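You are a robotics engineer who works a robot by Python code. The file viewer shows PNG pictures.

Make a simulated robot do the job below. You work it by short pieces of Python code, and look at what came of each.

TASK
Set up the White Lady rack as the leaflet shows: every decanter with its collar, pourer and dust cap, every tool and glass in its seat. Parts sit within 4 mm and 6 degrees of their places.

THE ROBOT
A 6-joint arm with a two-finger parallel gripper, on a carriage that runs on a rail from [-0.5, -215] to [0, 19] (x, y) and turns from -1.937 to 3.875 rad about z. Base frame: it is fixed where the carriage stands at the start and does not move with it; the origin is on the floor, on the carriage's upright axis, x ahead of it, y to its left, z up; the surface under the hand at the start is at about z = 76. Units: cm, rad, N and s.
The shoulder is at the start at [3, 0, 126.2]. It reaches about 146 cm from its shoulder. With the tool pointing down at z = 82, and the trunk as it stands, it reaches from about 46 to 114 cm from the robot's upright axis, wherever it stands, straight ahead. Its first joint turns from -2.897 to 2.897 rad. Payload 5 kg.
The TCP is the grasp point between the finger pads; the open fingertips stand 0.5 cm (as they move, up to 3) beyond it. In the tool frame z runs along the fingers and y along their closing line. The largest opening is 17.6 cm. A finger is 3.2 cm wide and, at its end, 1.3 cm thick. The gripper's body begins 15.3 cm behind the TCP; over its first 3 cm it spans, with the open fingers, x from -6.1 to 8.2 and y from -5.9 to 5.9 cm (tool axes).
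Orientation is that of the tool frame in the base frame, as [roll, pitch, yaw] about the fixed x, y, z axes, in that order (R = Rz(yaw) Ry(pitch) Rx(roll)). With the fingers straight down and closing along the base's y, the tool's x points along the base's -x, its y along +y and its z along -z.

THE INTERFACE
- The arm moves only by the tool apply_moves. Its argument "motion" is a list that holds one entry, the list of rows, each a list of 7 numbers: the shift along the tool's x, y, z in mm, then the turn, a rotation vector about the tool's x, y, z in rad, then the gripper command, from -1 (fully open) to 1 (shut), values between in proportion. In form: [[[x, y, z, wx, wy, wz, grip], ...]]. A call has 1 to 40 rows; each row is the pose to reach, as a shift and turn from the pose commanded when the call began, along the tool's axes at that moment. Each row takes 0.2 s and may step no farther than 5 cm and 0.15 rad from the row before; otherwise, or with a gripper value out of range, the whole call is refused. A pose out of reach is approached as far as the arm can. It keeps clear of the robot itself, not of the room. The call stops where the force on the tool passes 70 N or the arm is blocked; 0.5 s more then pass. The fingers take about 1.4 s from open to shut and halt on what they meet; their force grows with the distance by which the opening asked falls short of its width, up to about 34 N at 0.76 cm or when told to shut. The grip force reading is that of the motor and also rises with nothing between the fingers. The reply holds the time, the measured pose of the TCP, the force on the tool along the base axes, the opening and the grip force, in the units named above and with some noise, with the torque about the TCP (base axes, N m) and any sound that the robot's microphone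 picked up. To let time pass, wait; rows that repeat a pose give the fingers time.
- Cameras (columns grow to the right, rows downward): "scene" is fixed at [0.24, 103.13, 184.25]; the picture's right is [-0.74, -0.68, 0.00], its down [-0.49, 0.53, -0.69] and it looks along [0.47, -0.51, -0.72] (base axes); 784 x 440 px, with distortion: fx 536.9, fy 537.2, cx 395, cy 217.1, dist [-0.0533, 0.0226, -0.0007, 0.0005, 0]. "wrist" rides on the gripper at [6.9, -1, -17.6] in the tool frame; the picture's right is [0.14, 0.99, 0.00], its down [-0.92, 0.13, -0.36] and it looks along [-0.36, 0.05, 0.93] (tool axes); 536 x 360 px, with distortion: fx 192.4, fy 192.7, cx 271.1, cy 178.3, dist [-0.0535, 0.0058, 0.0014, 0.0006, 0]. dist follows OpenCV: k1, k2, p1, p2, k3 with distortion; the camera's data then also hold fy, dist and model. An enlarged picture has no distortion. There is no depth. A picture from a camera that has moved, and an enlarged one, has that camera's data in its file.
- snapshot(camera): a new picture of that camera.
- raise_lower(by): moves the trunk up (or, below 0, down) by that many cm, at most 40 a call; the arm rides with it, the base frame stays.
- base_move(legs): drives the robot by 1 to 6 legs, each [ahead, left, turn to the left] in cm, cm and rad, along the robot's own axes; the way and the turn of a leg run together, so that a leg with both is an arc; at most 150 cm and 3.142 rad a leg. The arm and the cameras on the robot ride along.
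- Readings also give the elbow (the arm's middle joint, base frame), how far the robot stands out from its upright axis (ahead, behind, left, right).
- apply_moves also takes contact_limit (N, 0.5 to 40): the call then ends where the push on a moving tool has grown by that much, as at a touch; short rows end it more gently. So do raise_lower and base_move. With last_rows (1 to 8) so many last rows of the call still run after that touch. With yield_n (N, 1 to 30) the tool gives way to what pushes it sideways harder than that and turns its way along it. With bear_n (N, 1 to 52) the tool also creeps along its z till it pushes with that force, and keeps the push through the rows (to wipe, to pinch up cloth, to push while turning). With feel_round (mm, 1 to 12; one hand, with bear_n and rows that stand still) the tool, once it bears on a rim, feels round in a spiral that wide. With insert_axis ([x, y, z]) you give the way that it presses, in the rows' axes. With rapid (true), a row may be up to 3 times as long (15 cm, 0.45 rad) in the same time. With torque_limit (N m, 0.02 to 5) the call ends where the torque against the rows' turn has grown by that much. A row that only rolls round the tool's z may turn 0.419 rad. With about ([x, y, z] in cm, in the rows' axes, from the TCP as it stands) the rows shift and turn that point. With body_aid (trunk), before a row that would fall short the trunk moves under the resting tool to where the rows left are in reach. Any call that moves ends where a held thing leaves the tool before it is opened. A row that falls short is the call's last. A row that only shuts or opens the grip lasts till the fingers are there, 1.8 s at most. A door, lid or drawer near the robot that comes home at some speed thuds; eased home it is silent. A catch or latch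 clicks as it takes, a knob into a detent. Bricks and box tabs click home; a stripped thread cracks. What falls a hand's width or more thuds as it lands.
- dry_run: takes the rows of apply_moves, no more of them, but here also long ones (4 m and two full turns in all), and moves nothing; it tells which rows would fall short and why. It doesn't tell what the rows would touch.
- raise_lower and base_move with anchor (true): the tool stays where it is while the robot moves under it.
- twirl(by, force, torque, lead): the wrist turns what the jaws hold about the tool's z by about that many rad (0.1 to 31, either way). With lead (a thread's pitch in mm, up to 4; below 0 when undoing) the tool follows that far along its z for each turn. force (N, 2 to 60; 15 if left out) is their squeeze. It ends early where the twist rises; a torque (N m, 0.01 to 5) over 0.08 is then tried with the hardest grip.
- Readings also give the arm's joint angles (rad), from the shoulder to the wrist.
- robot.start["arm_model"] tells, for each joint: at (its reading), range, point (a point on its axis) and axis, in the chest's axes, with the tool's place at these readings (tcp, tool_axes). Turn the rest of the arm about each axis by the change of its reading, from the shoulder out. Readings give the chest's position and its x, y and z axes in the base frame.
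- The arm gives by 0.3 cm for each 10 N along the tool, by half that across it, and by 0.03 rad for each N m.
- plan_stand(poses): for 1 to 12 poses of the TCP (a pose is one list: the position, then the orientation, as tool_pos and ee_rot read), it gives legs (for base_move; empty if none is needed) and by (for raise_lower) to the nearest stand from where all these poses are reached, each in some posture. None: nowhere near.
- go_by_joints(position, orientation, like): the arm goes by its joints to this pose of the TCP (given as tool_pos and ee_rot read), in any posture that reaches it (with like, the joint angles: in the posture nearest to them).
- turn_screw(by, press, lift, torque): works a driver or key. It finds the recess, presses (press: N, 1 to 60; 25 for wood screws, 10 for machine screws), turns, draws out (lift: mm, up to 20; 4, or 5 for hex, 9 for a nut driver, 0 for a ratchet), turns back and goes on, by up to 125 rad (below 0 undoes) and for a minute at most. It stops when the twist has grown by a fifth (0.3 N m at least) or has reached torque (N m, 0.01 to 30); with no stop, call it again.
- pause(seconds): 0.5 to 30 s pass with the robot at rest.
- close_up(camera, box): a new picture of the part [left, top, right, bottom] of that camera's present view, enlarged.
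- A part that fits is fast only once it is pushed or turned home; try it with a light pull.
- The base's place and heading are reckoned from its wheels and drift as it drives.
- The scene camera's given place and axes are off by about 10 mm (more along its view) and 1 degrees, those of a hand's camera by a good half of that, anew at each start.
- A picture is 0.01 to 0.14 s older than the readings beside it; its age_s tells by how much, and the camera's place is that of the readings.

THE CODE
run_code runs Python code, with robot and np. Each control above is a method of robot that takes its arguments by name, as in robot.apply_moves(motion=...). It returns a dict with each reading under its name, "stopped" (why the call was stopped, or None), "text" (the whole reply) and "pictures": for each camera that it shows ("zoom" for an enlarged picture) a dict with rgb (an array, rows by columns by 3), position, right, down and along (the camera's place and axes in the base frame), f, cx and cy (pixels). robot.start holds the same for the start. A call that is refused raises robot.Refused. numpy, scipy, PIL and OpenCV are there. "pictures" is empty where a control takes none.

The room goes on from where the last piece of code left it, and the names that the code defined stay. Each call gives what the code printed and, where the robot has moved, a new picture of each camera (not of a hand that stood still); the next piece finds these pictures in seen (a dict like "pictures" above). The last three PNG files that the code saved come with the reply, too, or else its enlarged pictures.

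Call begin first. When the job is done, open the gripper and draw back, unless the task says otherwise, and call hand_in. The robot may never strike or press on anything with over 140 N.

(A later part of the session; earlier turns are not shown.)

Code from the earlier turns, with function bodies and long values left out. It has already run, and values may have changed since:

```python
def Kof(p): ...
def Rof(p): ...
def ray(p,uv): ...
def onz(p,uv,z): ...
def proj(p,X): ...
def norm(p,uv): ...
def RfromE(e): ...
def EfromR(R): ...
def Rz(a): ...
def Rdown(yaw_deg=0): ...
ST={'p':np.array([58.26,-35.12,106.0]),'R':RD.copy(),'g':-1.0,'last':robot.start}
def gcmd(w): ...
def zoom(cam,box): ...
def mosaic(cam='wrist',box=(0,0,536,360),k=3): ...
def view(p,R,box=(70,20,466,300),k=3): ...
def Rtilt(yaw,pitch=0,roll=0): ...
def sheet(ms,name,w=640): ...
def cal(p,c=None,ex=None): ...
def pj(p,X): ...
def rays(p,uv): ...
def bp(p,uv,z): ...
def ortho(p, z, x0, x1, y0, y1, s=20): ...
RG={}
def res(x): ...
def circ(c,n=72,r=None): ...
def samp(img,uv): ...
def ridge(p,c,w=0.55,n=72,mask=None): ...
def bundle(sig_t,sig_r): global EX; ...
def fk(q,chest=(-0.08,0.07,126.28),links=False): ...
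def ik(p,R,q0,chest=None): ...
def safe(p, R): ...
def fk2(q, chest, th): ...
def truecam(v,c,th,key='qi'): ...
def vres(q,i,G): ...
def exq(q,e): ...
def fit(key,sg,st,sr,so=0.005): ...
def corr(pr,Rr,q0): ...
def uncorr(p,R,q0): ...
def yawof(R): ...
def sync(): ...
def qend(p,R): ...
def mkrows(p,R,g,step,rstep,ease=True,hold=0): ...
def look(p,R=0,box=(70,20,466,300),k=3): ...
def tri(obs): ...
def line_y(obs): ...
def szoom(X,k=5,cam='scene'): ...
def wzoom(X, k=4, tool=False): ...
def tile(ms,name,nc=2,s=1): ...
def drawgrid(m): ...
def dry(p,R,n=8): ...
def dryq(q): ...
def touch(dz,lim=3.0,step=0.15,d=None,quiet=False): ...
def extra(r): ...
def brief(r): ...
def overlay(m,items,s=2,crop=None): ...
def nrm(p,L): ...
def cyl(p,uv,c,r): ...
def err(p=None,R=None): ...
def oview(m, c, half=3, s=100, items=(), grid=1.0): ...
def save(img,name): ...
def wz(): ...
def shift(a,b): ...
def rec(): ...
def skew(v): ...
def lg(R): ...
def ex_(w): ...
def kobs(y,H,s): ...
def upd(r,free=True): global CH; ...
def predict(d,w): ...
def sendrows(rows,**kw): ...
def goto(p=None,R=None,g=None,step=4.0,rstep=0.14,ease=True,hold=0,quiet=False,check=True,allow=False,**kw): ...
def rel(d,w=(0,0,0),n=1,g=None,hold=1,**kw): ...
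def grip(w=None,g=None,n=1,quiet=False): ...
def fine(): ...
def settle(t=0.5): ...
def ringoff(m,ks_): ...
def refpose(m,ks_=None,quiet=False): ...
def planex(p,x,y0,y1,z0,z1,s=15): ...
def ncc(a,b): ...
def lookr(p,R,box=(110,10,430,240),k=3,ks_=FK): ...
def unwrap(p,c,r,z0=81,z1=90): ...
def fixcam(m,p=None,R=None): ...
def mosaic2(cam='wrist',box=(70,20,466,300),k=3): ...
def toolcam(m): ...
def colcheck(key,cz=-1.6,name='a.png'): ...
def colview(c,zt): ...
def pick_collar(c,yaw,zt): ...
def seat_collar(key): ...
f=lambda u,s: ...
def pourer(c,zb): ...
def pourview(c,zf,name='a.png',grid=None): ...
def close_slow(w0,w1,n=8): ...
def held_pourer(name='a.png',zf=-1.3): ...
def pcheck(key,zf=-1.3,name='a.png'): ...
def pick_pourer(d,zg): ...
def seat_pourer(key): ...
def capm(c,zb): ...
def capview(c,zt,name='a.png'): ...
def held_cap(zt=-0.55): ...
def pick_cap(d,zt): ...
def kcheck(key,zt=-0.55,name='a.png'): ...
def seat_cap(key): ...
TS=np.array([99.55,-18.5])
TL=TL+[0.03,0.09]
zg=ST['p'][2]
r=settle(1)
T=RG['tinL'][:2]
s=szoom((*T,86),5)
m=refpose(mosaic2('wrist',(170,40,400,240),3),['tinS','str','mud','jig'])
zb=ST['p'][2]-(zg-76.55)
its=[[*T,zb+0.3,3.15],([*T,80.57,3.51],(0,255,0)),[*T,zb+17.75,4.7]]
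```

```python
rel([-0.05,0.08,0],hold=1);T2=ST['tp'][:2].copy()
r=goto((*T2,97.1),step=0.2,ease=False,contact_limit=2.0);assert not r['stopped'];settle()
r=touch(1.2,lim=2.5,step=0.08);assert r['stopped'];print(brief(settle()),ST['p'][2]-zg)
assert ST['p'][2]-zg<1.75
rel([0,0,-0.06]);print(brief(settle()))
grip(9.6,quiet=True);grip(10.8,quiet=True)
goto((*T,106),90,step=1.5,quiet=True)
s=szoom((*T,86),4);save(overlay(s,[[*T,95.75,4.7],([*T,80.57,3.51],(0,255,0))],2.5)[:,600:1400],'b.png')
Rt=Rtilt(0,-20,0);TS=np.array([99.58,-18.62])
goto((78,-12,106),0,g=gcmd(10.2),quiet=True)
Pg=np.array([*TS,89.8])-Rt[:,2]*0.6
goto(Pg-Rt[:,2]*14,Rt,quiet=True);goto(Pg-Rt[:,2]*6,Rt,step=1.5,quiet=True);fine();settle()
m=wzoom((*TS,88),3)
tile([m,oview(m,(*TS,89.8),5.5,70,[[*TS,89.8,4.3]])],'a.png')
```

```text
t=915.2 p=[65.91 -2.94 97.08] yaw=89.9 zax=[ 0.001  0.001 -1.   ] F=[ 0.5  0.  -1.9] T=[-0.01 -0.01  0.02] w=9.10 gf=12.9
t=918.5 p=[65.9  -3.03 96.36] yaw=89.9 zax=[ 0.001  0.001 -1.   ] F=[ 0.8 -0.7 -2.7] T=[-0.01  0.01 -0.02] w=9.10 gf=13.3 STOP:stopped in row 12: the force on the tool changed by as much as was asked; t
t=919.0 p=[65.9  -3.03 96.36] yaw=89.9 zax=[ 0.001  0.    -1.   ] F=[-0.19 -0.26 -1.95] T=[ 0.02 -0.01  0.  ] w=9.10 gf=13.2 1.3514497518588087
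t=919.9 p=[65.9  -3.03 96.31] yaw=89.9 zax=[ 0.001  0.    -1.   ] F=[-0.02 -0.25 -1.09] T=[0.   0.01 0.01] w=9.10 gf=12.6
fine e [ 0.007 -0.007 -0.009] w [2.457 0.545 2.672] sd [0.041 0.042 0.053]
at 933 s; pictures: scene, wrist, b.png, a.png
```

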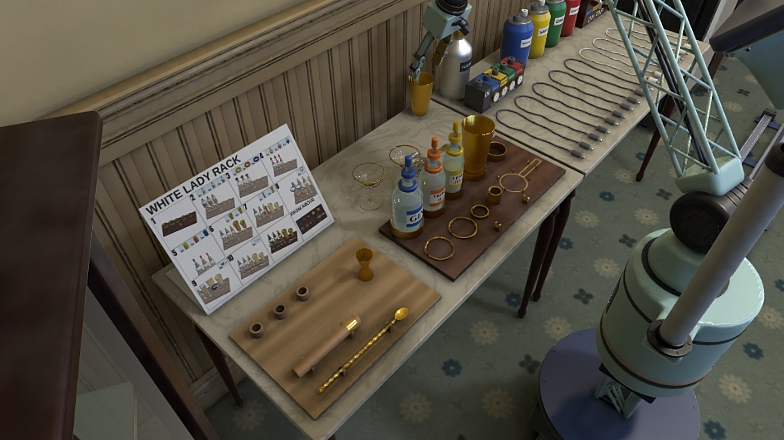

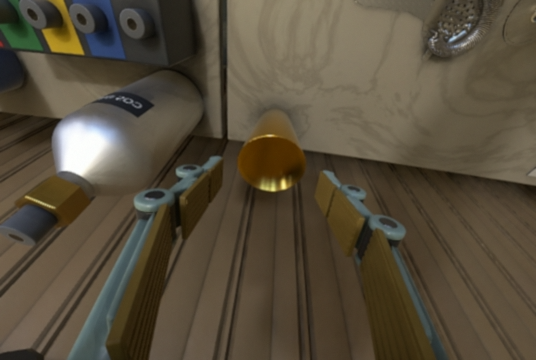

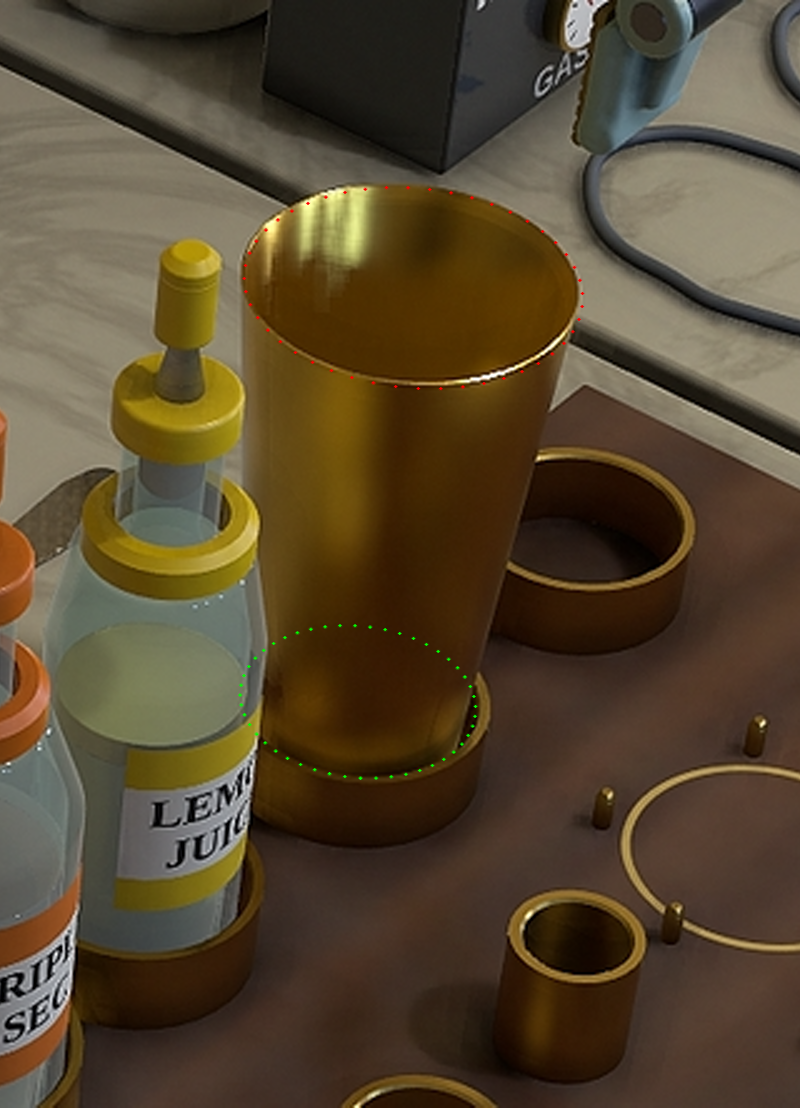

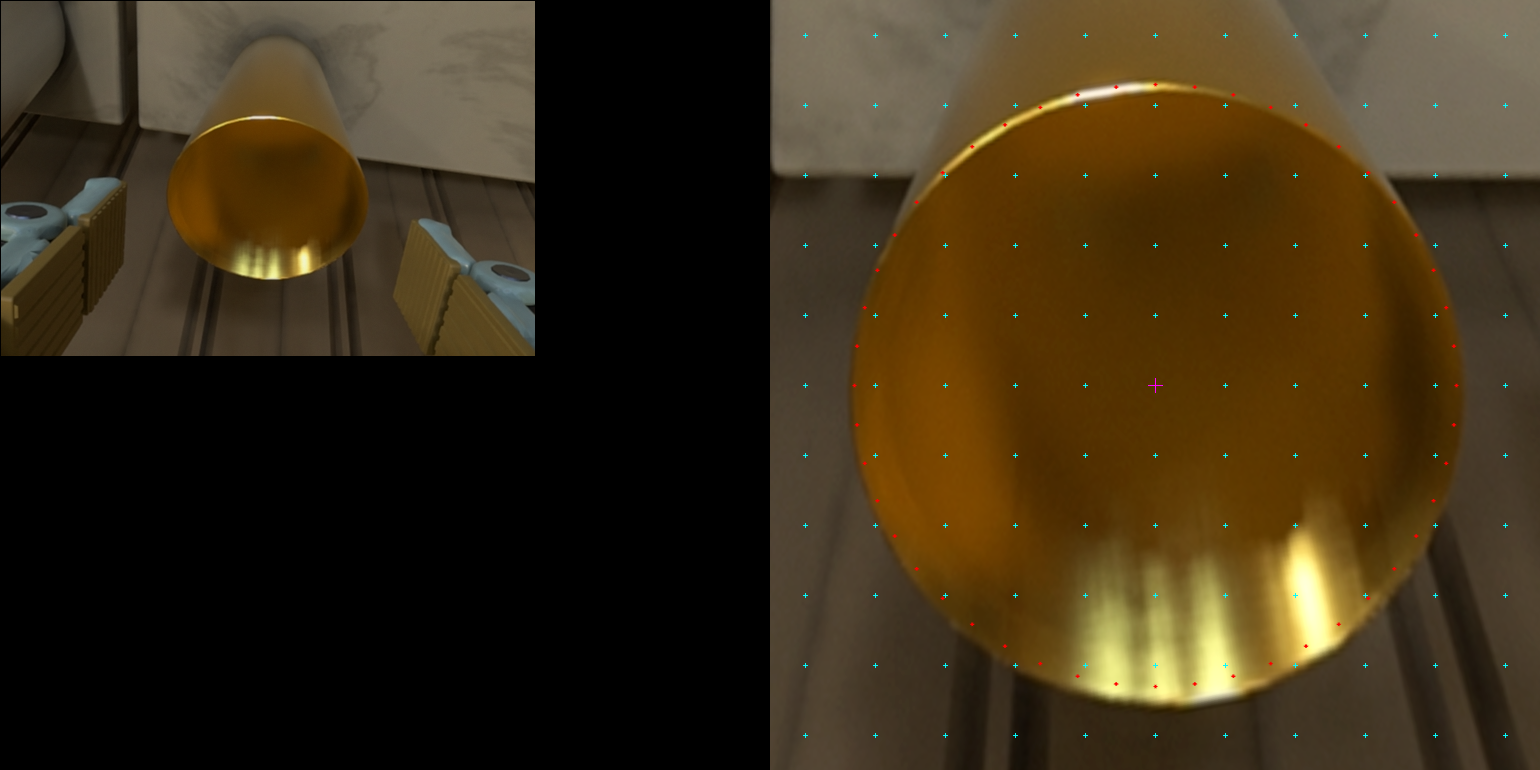

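```python
import inspect
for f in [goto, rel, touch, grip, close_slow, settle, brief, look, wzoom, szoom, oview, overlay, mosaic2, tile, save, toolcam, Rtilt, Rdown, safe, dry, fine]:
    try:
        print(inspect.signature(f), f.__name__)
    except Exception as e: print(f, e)
print(ST['p'],ST['tp'],ST['q'])
print(Pg, TS)
a=robot.snapshot(camera='wrist'); b=robot.snapshot(camera='scene')
from PIL import Image
Image.fromarray(a['pictures']['wrist']['rgb']).resize((1072,720)).save('w.png')
Image.fromarray(b['pictures']['scene']['rgb']).resize((1568,880)).save('s.png')
print(a['text'])
```

```text
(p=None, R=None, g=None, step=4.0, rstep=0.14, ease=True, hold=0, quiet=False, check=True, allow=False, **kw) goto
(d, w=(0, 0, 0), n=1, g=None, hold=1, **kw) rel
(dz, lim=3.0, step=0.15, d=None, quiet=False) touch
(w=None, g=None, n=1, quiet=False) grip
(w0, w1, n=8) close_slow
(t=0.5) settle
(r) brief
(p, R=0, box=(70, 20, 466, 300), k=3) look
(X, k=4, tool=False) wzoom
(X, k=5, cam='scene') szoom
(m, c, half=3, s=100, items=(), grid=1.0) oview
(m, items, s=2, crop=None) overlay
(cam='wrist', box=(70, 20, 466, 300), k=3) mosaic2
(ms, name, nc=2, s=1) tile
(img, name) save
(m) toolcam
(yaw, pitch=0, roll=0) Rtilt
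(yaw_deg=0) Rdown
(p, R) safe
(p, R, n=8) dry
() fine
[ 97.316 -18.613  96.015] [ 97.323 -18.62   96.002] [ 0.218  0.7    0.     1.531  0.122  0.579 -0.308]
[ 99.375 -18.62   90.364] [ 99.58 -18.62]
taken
at 933 s; pictures: w.png, s.png
```

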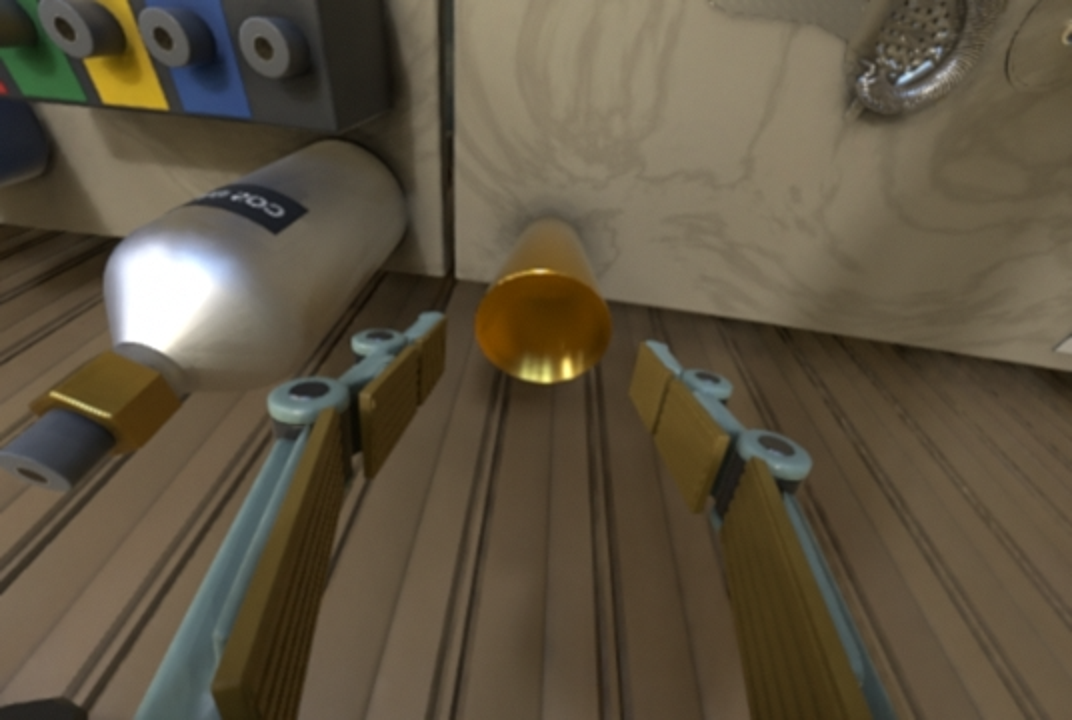

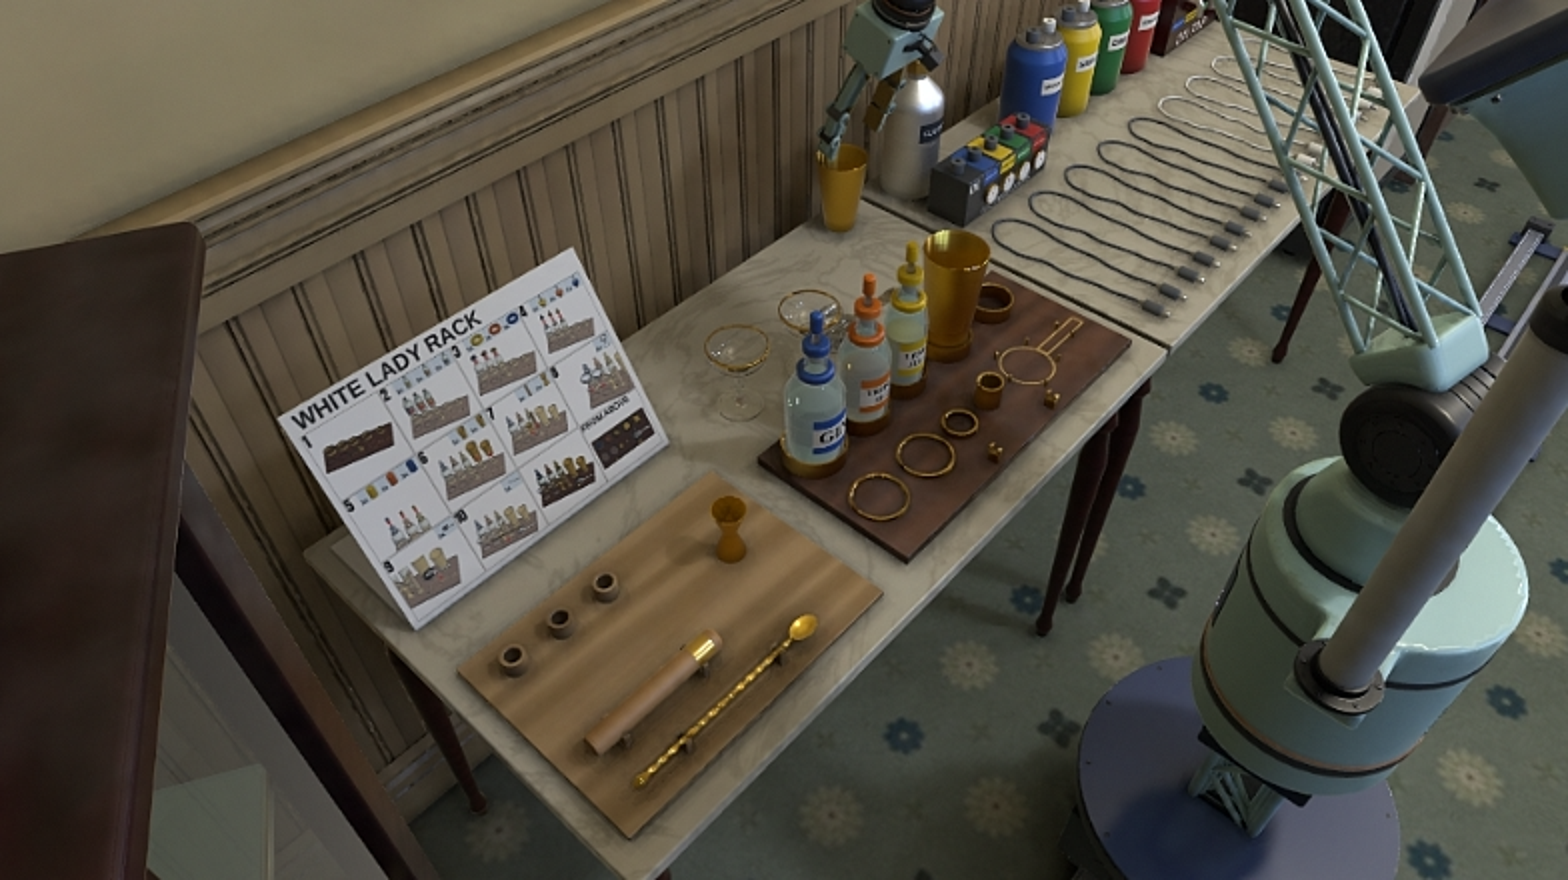

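```python
TS=np.array([99.6,-18.61]); Pg=np.array([*TS,89.85])-Rt[:,2]*0.6
r=goto(Pg,Rt,step=1.0,contact_limit=4)
m=mosaic2('wrist',(130,60,430,300),3)
save(overlay(m,[[*TS,89.95,4.35]],2),'a.png')
z=szoom([*TS,88],5); save(z['rgb'],'b.png')
```

```text
t=936.0 p=[ 99.41 -18.63  90.48] yaw=-0.1 zax=[ 0.342 -0.004 -0.94 ] F=[ 0.  -0.7 -0.1] T=[ 0.    0.01 -0.02] w=10.26 gf=0.1
at 936 s; pictures: scene, wrist, a.png, b.png
```

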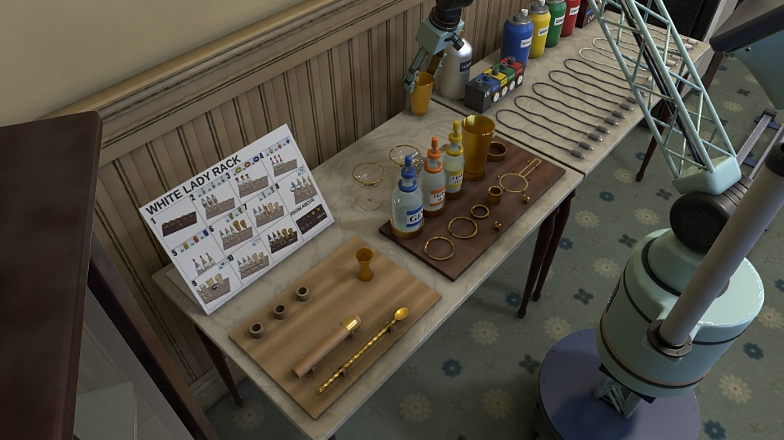

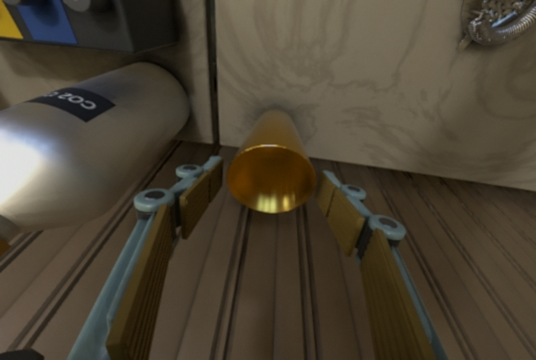

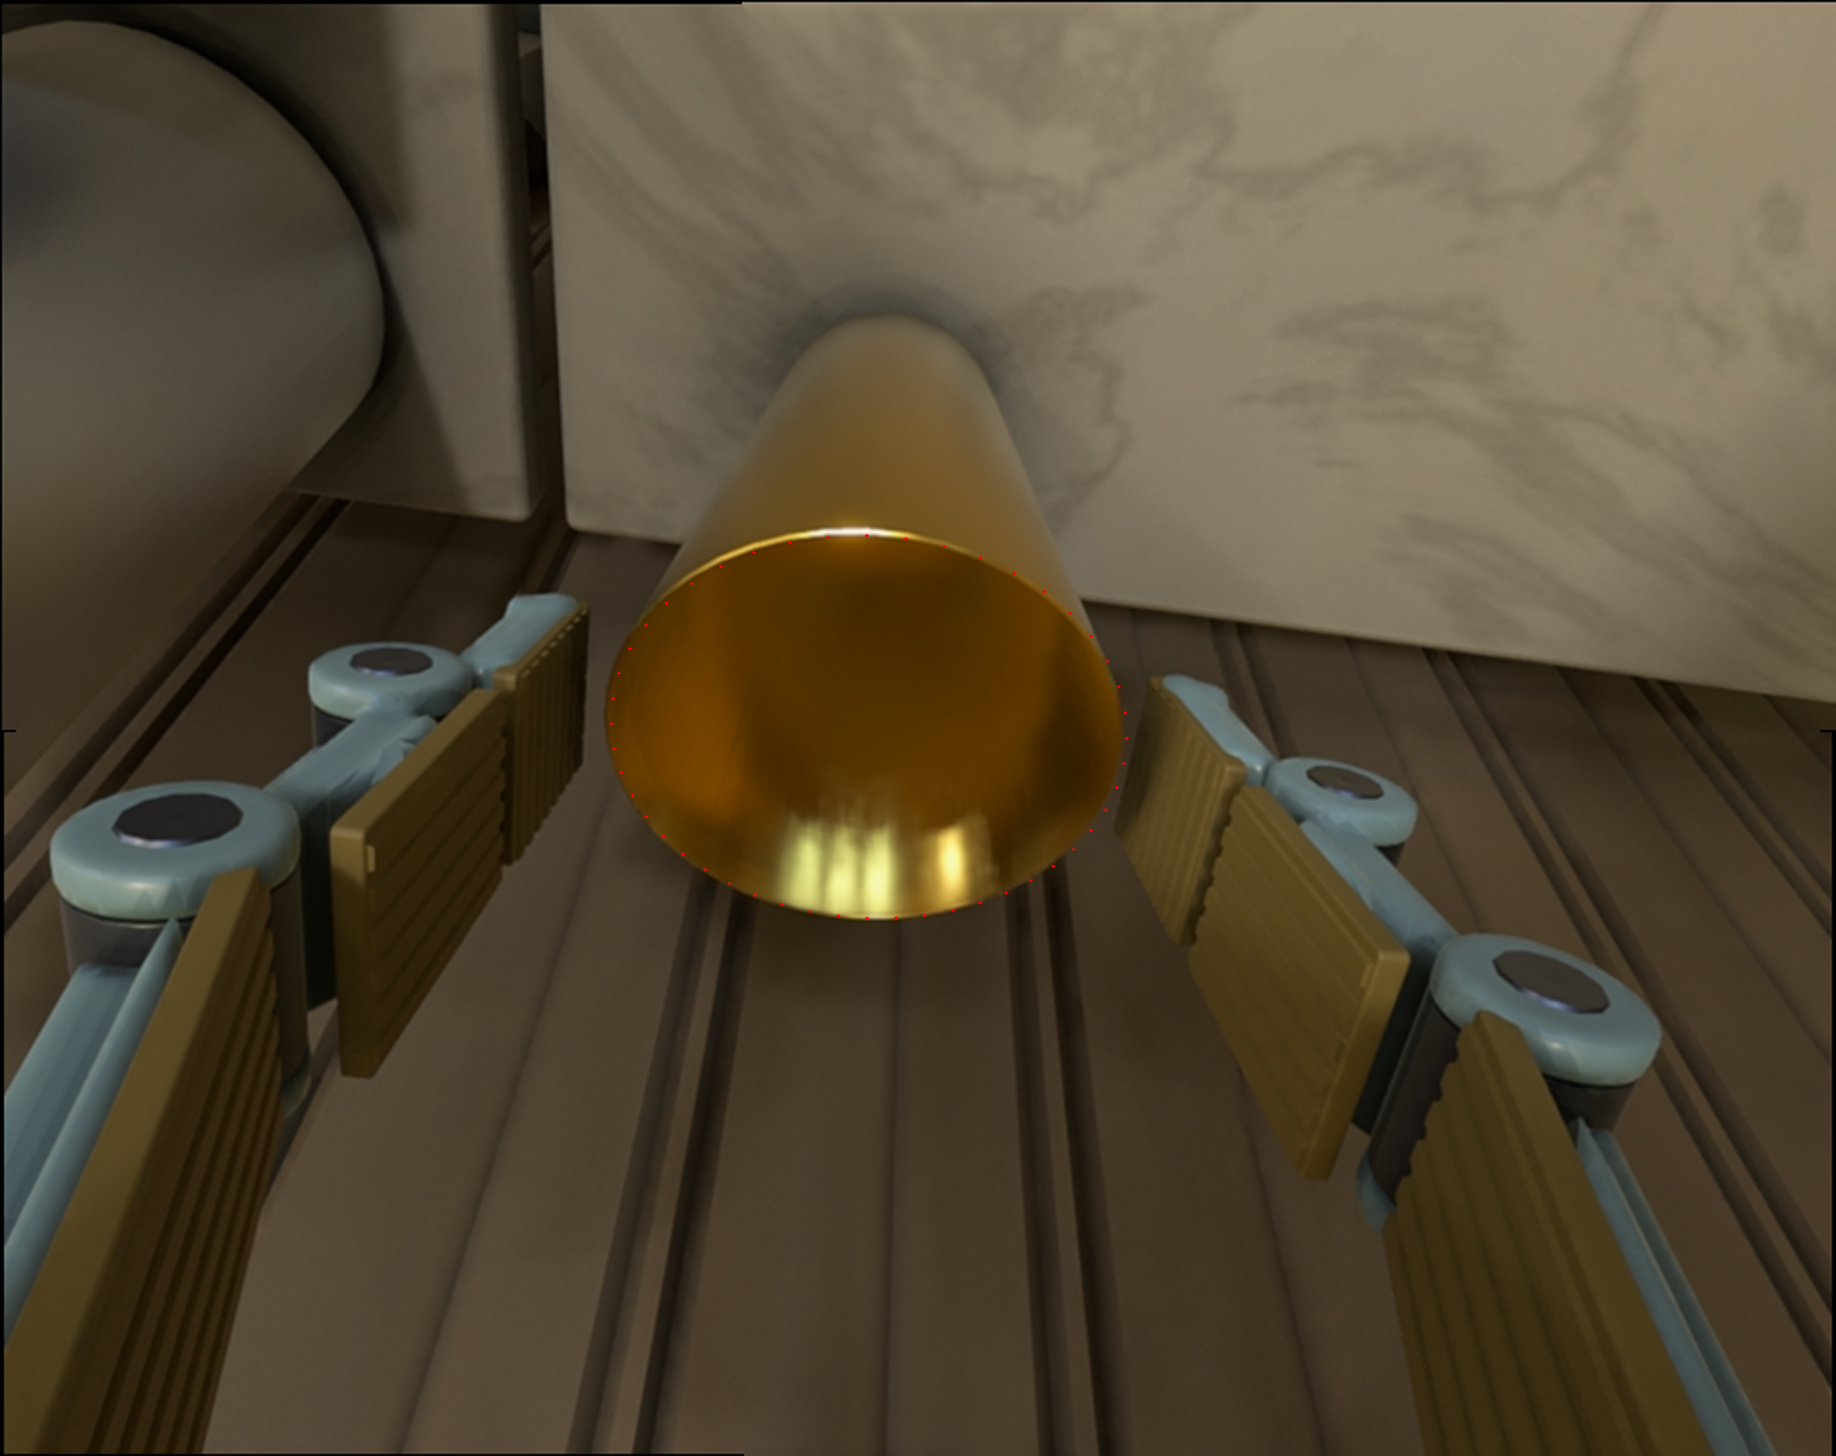

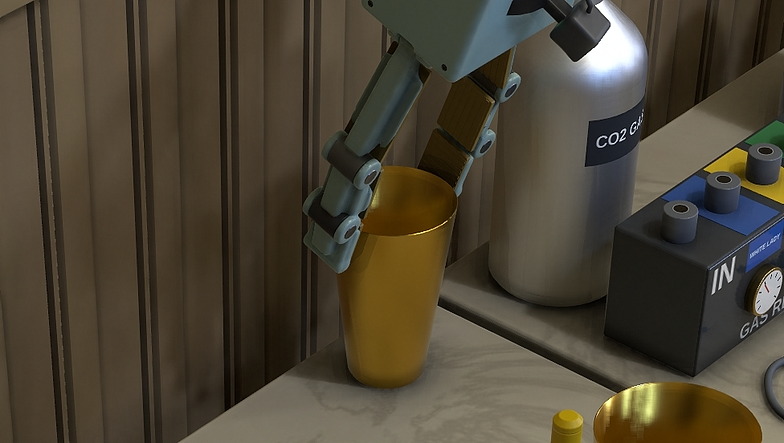

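```python
r=grip(9.3)
r=close_slow(9.3,8.0,8)
r=settle(0.6); print(brief(r))
m=mosaic2('wrist',(130,60,430,300),3)
save(overlay(m,[[*TS,89.95,4.35]],1),'a.png')
z=szoom([*TS,86],5); save(z['rgb'],'b.png')
```

```text
t=936.5 p=[ 99.46 -18.63  90.5 ] yaw=-0.1 zax=[ 0.342 -0.003 -0.94 ] F=[ 0.42 -0.25 -0.17] T=[-0.02 -0.03  0.  ] w=9.34 gf=0.0
t=938.9 p=[ 99.46 -18.63  90.5 ] yaw=-0.1 zax=[ 0.342 -0.004 -0.94 ] F=[ 0.   -0.19  0.39] T=[-0.01  0.01 -0.01] w=8.56 gf=19.0
t=939.5 p=[ 99.46 -18.63  90.5 ] yaw=-0.1 zax=[ 0.342 -0.004 -0.94 ] F=[ 0.21  0.72 -0.1 ] T=[ 0.02 -0.03 -0.02] w=8.56 gf=18.8
at 940 s; pictures: scene, wrist, a.png, b.png
```

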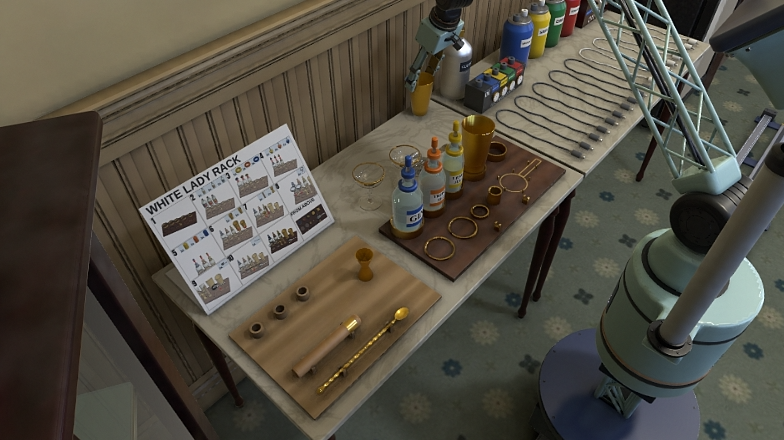

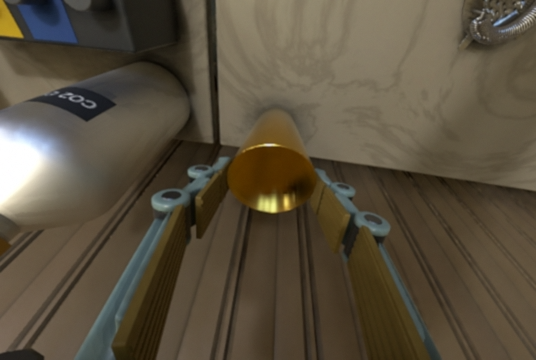

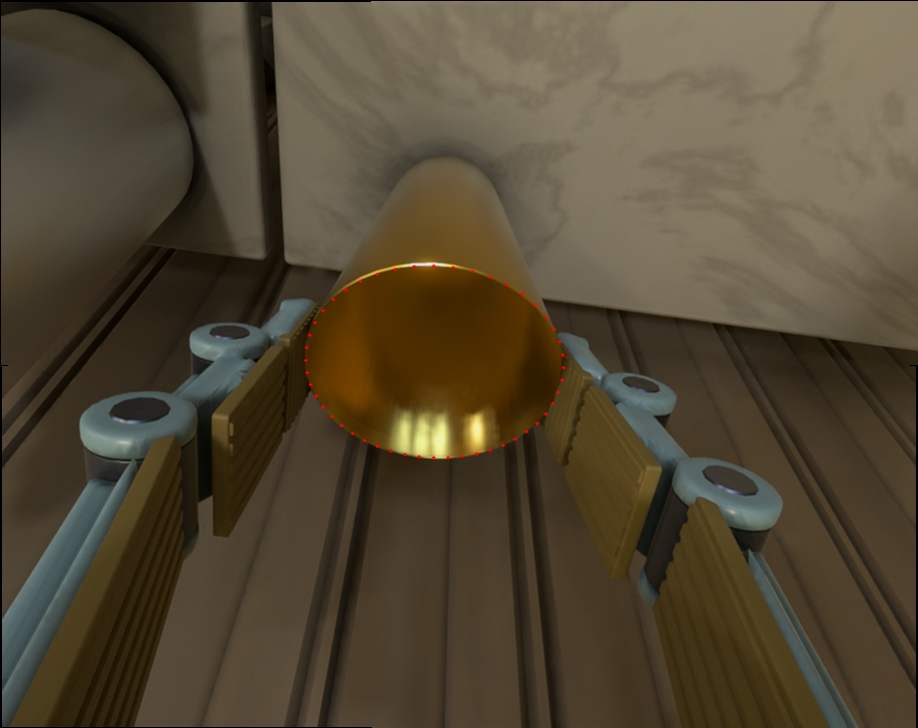

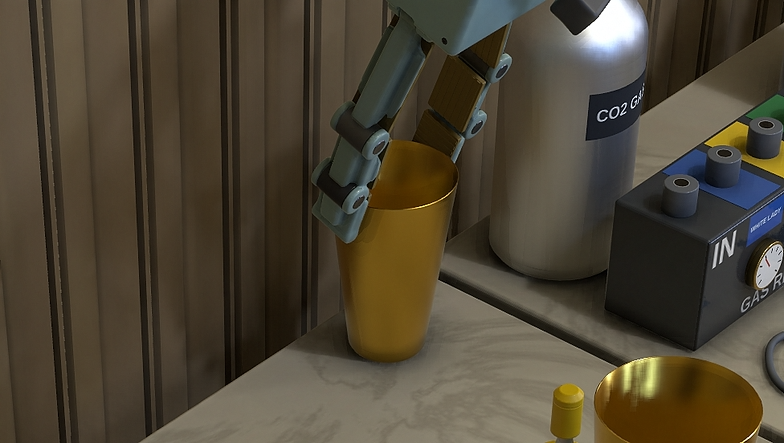

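```python
Pgrip=ST['tp'].copy(); Rgrip=ST['tR'].copy()
tinrim_tool=Rgrip.T@(np.array([99.6,-18.61,89.95])-Pgrip)
print(Pgrip,tinrim_tool)
r=goto(Pgrip+[0,0,3],Rt,step=0.8)
r=goto(Pgrip+[-8,3,8],Rt,step=2)
for yaw in [-90,-70,-60,0,60,70,90]:
    R=Rtilt(yaw,-20,0)
    P=np.array([*RG['tinS'][:2],89.95+1.45])-R@tinrim_tool
    try:
        print(yaw,P,safe(P,R), qend(P,R) if 'qend' in globals() else '')
    except Exception as e: print(yaw,'err',e)
```

```text
[ 99.395 -18.61   90.414] [-0.034  0.     0.506]
t=941.2 p=[ 99.42 -18.62  93.33] yaw=-0.1 zax=[ 0.342 -0.004 -0.94 ] F=[ 0.1  0.  -1.5] T=[0.02 0.06 0.02] w=8.56 gf=18.7
t=943.2 p=[ 91.39 -15.58  98.4 ] yaw=0.2 zax=[ 0.34   0.001 -0.94 ] F=[ 0.6  0.7 -1.6] T=[ 0.01  0.04 -0.01] w=8.56 gf=18.5
-90 [ 65.866 -14.309  91.864] (np.True_, (array([2.678, 1.493, 0.468, 2.226, 1.371, 0.965]), np.float64(0.42743838128421924), array([ 0.046,  0.484,  0.   ,  2.097, -0.613,  0.636,  2.037]))) [ 0.046  0.484  0.     2.097 -0.613  0.636  2.037]
-70 [ 65.795 -14.321  91.864] (np.True_, (array([2.674, 1.493, 0.383, 2.122, 1.523, 1.184]), np.float64(0.3889964398784828), array([ 0.061,  0.446,  0.   ,  2.182, -0.741,  0.483,  1.818]))) [ 0.061  0.446  0.     2.182 -0.741  0.483  1.818]
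-60 [ 65.763 -14.336  91.864] (np.True_, (array([2.672, 1.492, 0.346, 2.064, 1.522, 1.305]), np.float64(0.3568108049399274), array([ 0.078,  0.428,  0.   ,  2.22 , -0.799,  0.405,  1.697]))) [ 0.078  0.428  0.     2.22  -0.799  0.405  1.697]
0 [ 65.66  -14.514  91.864] (np.True_, (array([2.588, 1.491, 0.264, 2.167, 1.511, 2.053]), np.float64(0.1452835166779167), array([ 0.275,  0.391,  0.   ,  2.302,  0.695,  0.145, -0.949]))) [ 0.275  0.391  0.     2.302  0.695  0.145 -0.949]
60 [ 65.763 -14.691  91.864] (np.True_, (array([2.457, 1.487, 0.45 , 2.221, 1.402, 1.009]), np.float64(0.4961005888587835), array([ 0.405,  0.476,  0.   ,  2.115,  0.639,  0.605, -1.993]))) [ 0.405  0.476  0.     2.115  0.639  0.605 -1.993]
70 [ 65.795 -14.707  91.864] (np.True_, (array([2.456, 1.487, 0.495, 2.264, 1.329, 0.903]), np.float64(0.5093826426460792), array([ 0.406,  0.496,  0.   ,  2.071,  0.575,  0.679, -2.099]))) [ 0.406  0.496  0.     2.071  0.575  0.679 -2.099]
90 [ 65.866 -14.719  91.864] (np.True_, (array([2.47 , 1.485, 0.583, 2.312, 1.194, 0.696]), np.float64(0.5227282213626335), array([ 0.393,  0.537,  0.   ,  1.983,  0.45 ,  0.813, -2.306]))) [ 0.393  0.537  0.     1.983  0.45   0.813 -2.306]
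at 943 s; pictures: scene, wrist
```

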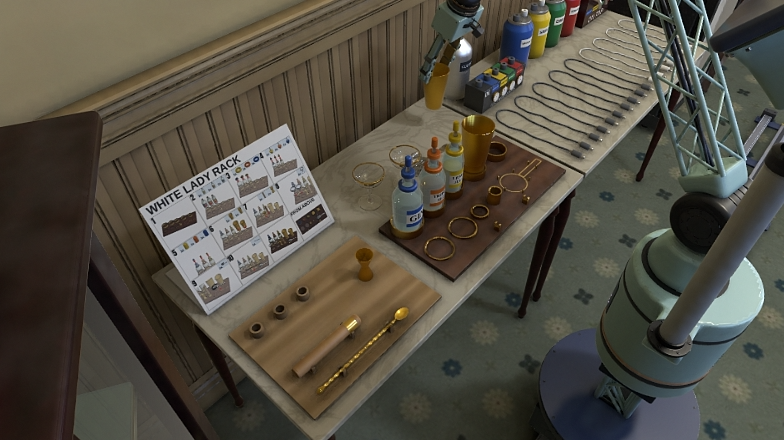

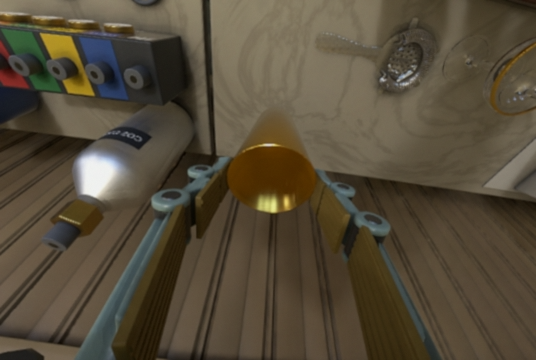

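```python
R90=Rtilt(90,-20,0)
r=goto([81,-15,99],Rt,step=2.5)
r=goto([80,-14.8,99],R90,step=2.5,rstep=0.1)
Pt=np.array([*RG['tinS'][:2],89.95+1.45])-R90@tinrim_tool
r=goto(Pt+[0,0,6],R90,step=2)
r=goto(Pt+[0,0,3.6],R90,step=1,contact_limit=3)
settle(0.5)
m=mosaic2('wrist',(170,40,370,230),4)
k=RG['tinS']
zb=77.97+3.6
save(overlay(m,[[k[0],k[1],k[2],k[3]],[k[0],k[1],zb,2.8],[k[0],k[1],zb+13.4,4.37]],2),'a.png')
z=szoom([k[0],k[1],84],6); save(overlay(z,[[k[0],k[1],k[2],k[3]],[k[0],k[1],zb,2.8],[k[0],k[1],zb+13.4,4.37]],2),'b.png')
```

```text
t=945.0 p=[ 80.94 -14.95  99.08] yaw=0.1 zax=[ 0.34   0.001 -0.94 ] F=[ 0.8 -0.1 -1.8] T=[-0.01  0.01  0.04] w=8.56 gf=18.2
t=950.1 p=[ 80.02 -14.84  98.97] yaw=90.0 zax=[ 0.001  0.341 -0.94 ] F=[-0.8 -0.2 -1.8] T=[-0.02  0.03  0.03] w=8.56 gf=19.0
t=952.6 p=[ 65.81 -14.66  97.84] yaw=89.9 zax=[ 0.002  0.341 -0.94 ] F=[-0.1 -1.3 -0.4] T=[-0.01 -0.04 -0.01] w=8.56 gf=19.3
t=954.1 p=[ 65.93 -14.72  95.47] yaw=90.0 zax=[-0.     0.342 -0.94 ] F=[-0.1 -0.1 -1. ] T=[0.01 0.03 0.06] w=8.56 gf=18.8
at 955 s; pictures: scene, wrist, a.png, b.png
```

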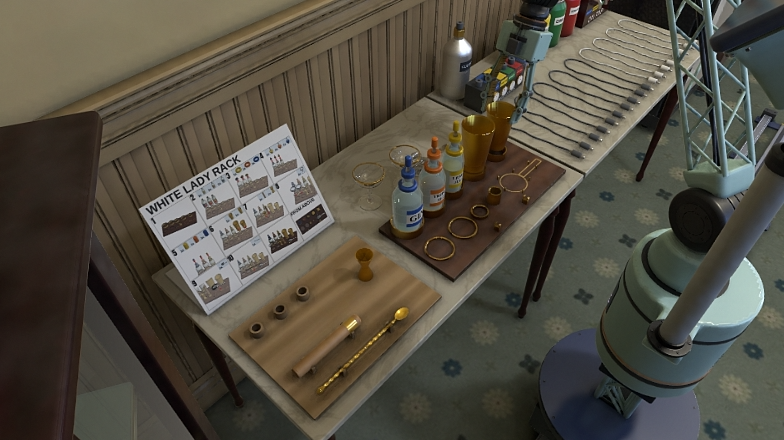

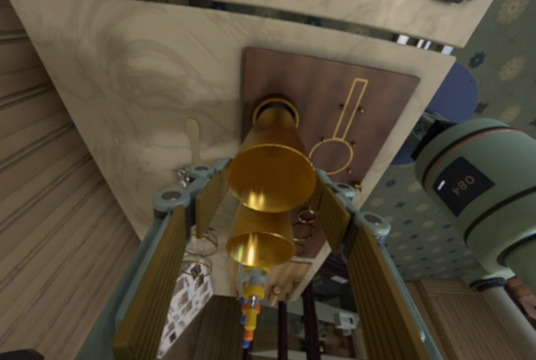

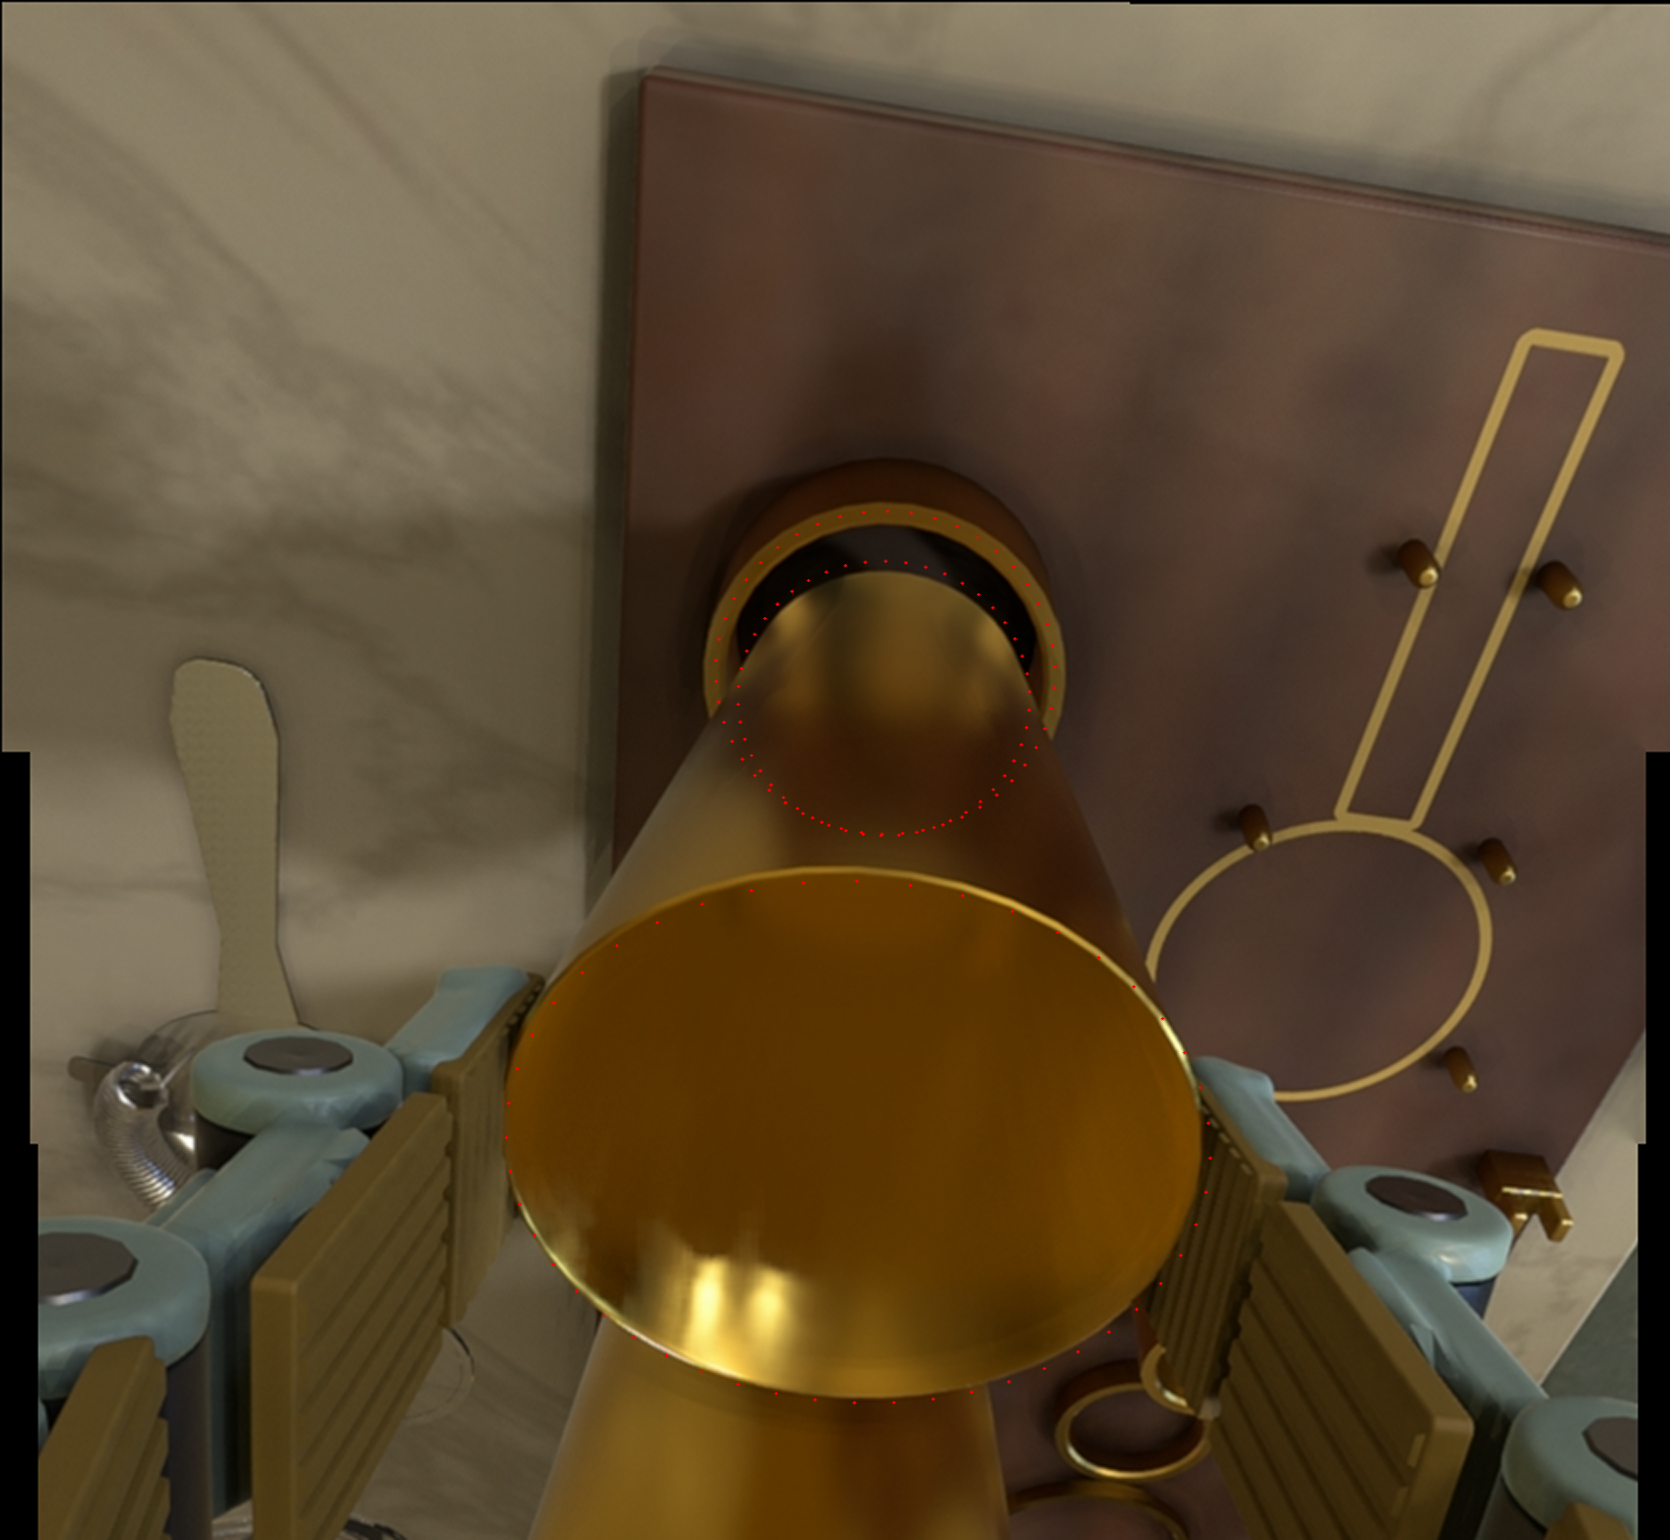

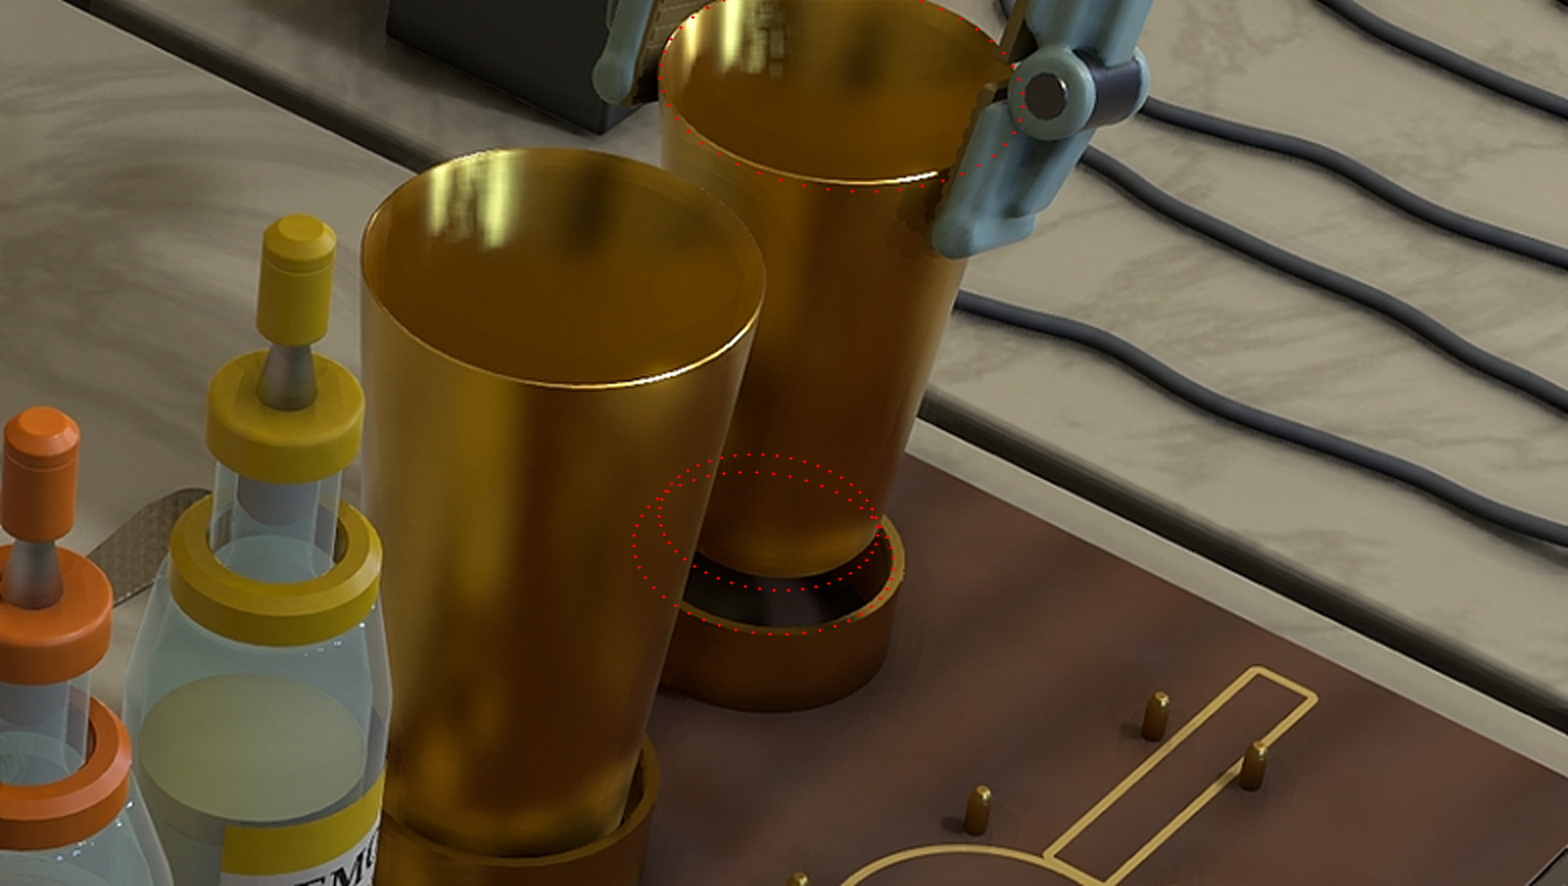

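```python
r=goto(Pt+[0,0,0.7],R90,step=0.4,contact_limit=3)
print(r['stopped'])
r=touch(1.2,lim=2.5,step=0.08)
r=settle(0.6); print(brief(r), Pt)
m=mosaic2('wrist',(170,40,370,230),4)
zb=77.97
save(overlay(m,[[k[0],k[1],k[2],k[3]],[k[0],k[1],zb+13.4,4.37]],1),'a.png')
z=szoom([k[0],k[1],84],6); save(overlay(z,[[k[0],k[1],k[2],k[3]],[k[0],k[1],zb+13.4,4.37]],2),'b.png')
```

```text
t=957.2 p=[ 65.87 -14.73  92.49] yaw=90.0 zax=[ 0.001  0.341 -0.94 ] F=[ 1.2 -0.2 -1.5] T=[ 0.   -0.01  0.01] w=8.56 gf=19.1
None
t=959.5 p=[ 65.81 -14.78  91.98] yaw=90.0 zax=[ 0.001  0.341 -0.94 ] F=[-0.4  0.9  0. ] T=[ 0.   -0.02  0.  ] w=8.56 gf=18.8 STOP:stopped in row 9: the force on the tool changed by as much as was asked; th
t=960.1 p=[ 65.81 -14.78  91.98] yaw=90.0 zax=[ 0.001  0.341 -0.94 ] F=[-0.39  0.18  0.1 ] T=[-0.01 -0.01 -0.01] w=8.56 gf=18.8 [ 65.866 -14.719  91.864]
at 960 s; pictures: scene, wrist, a.png, b.png
```

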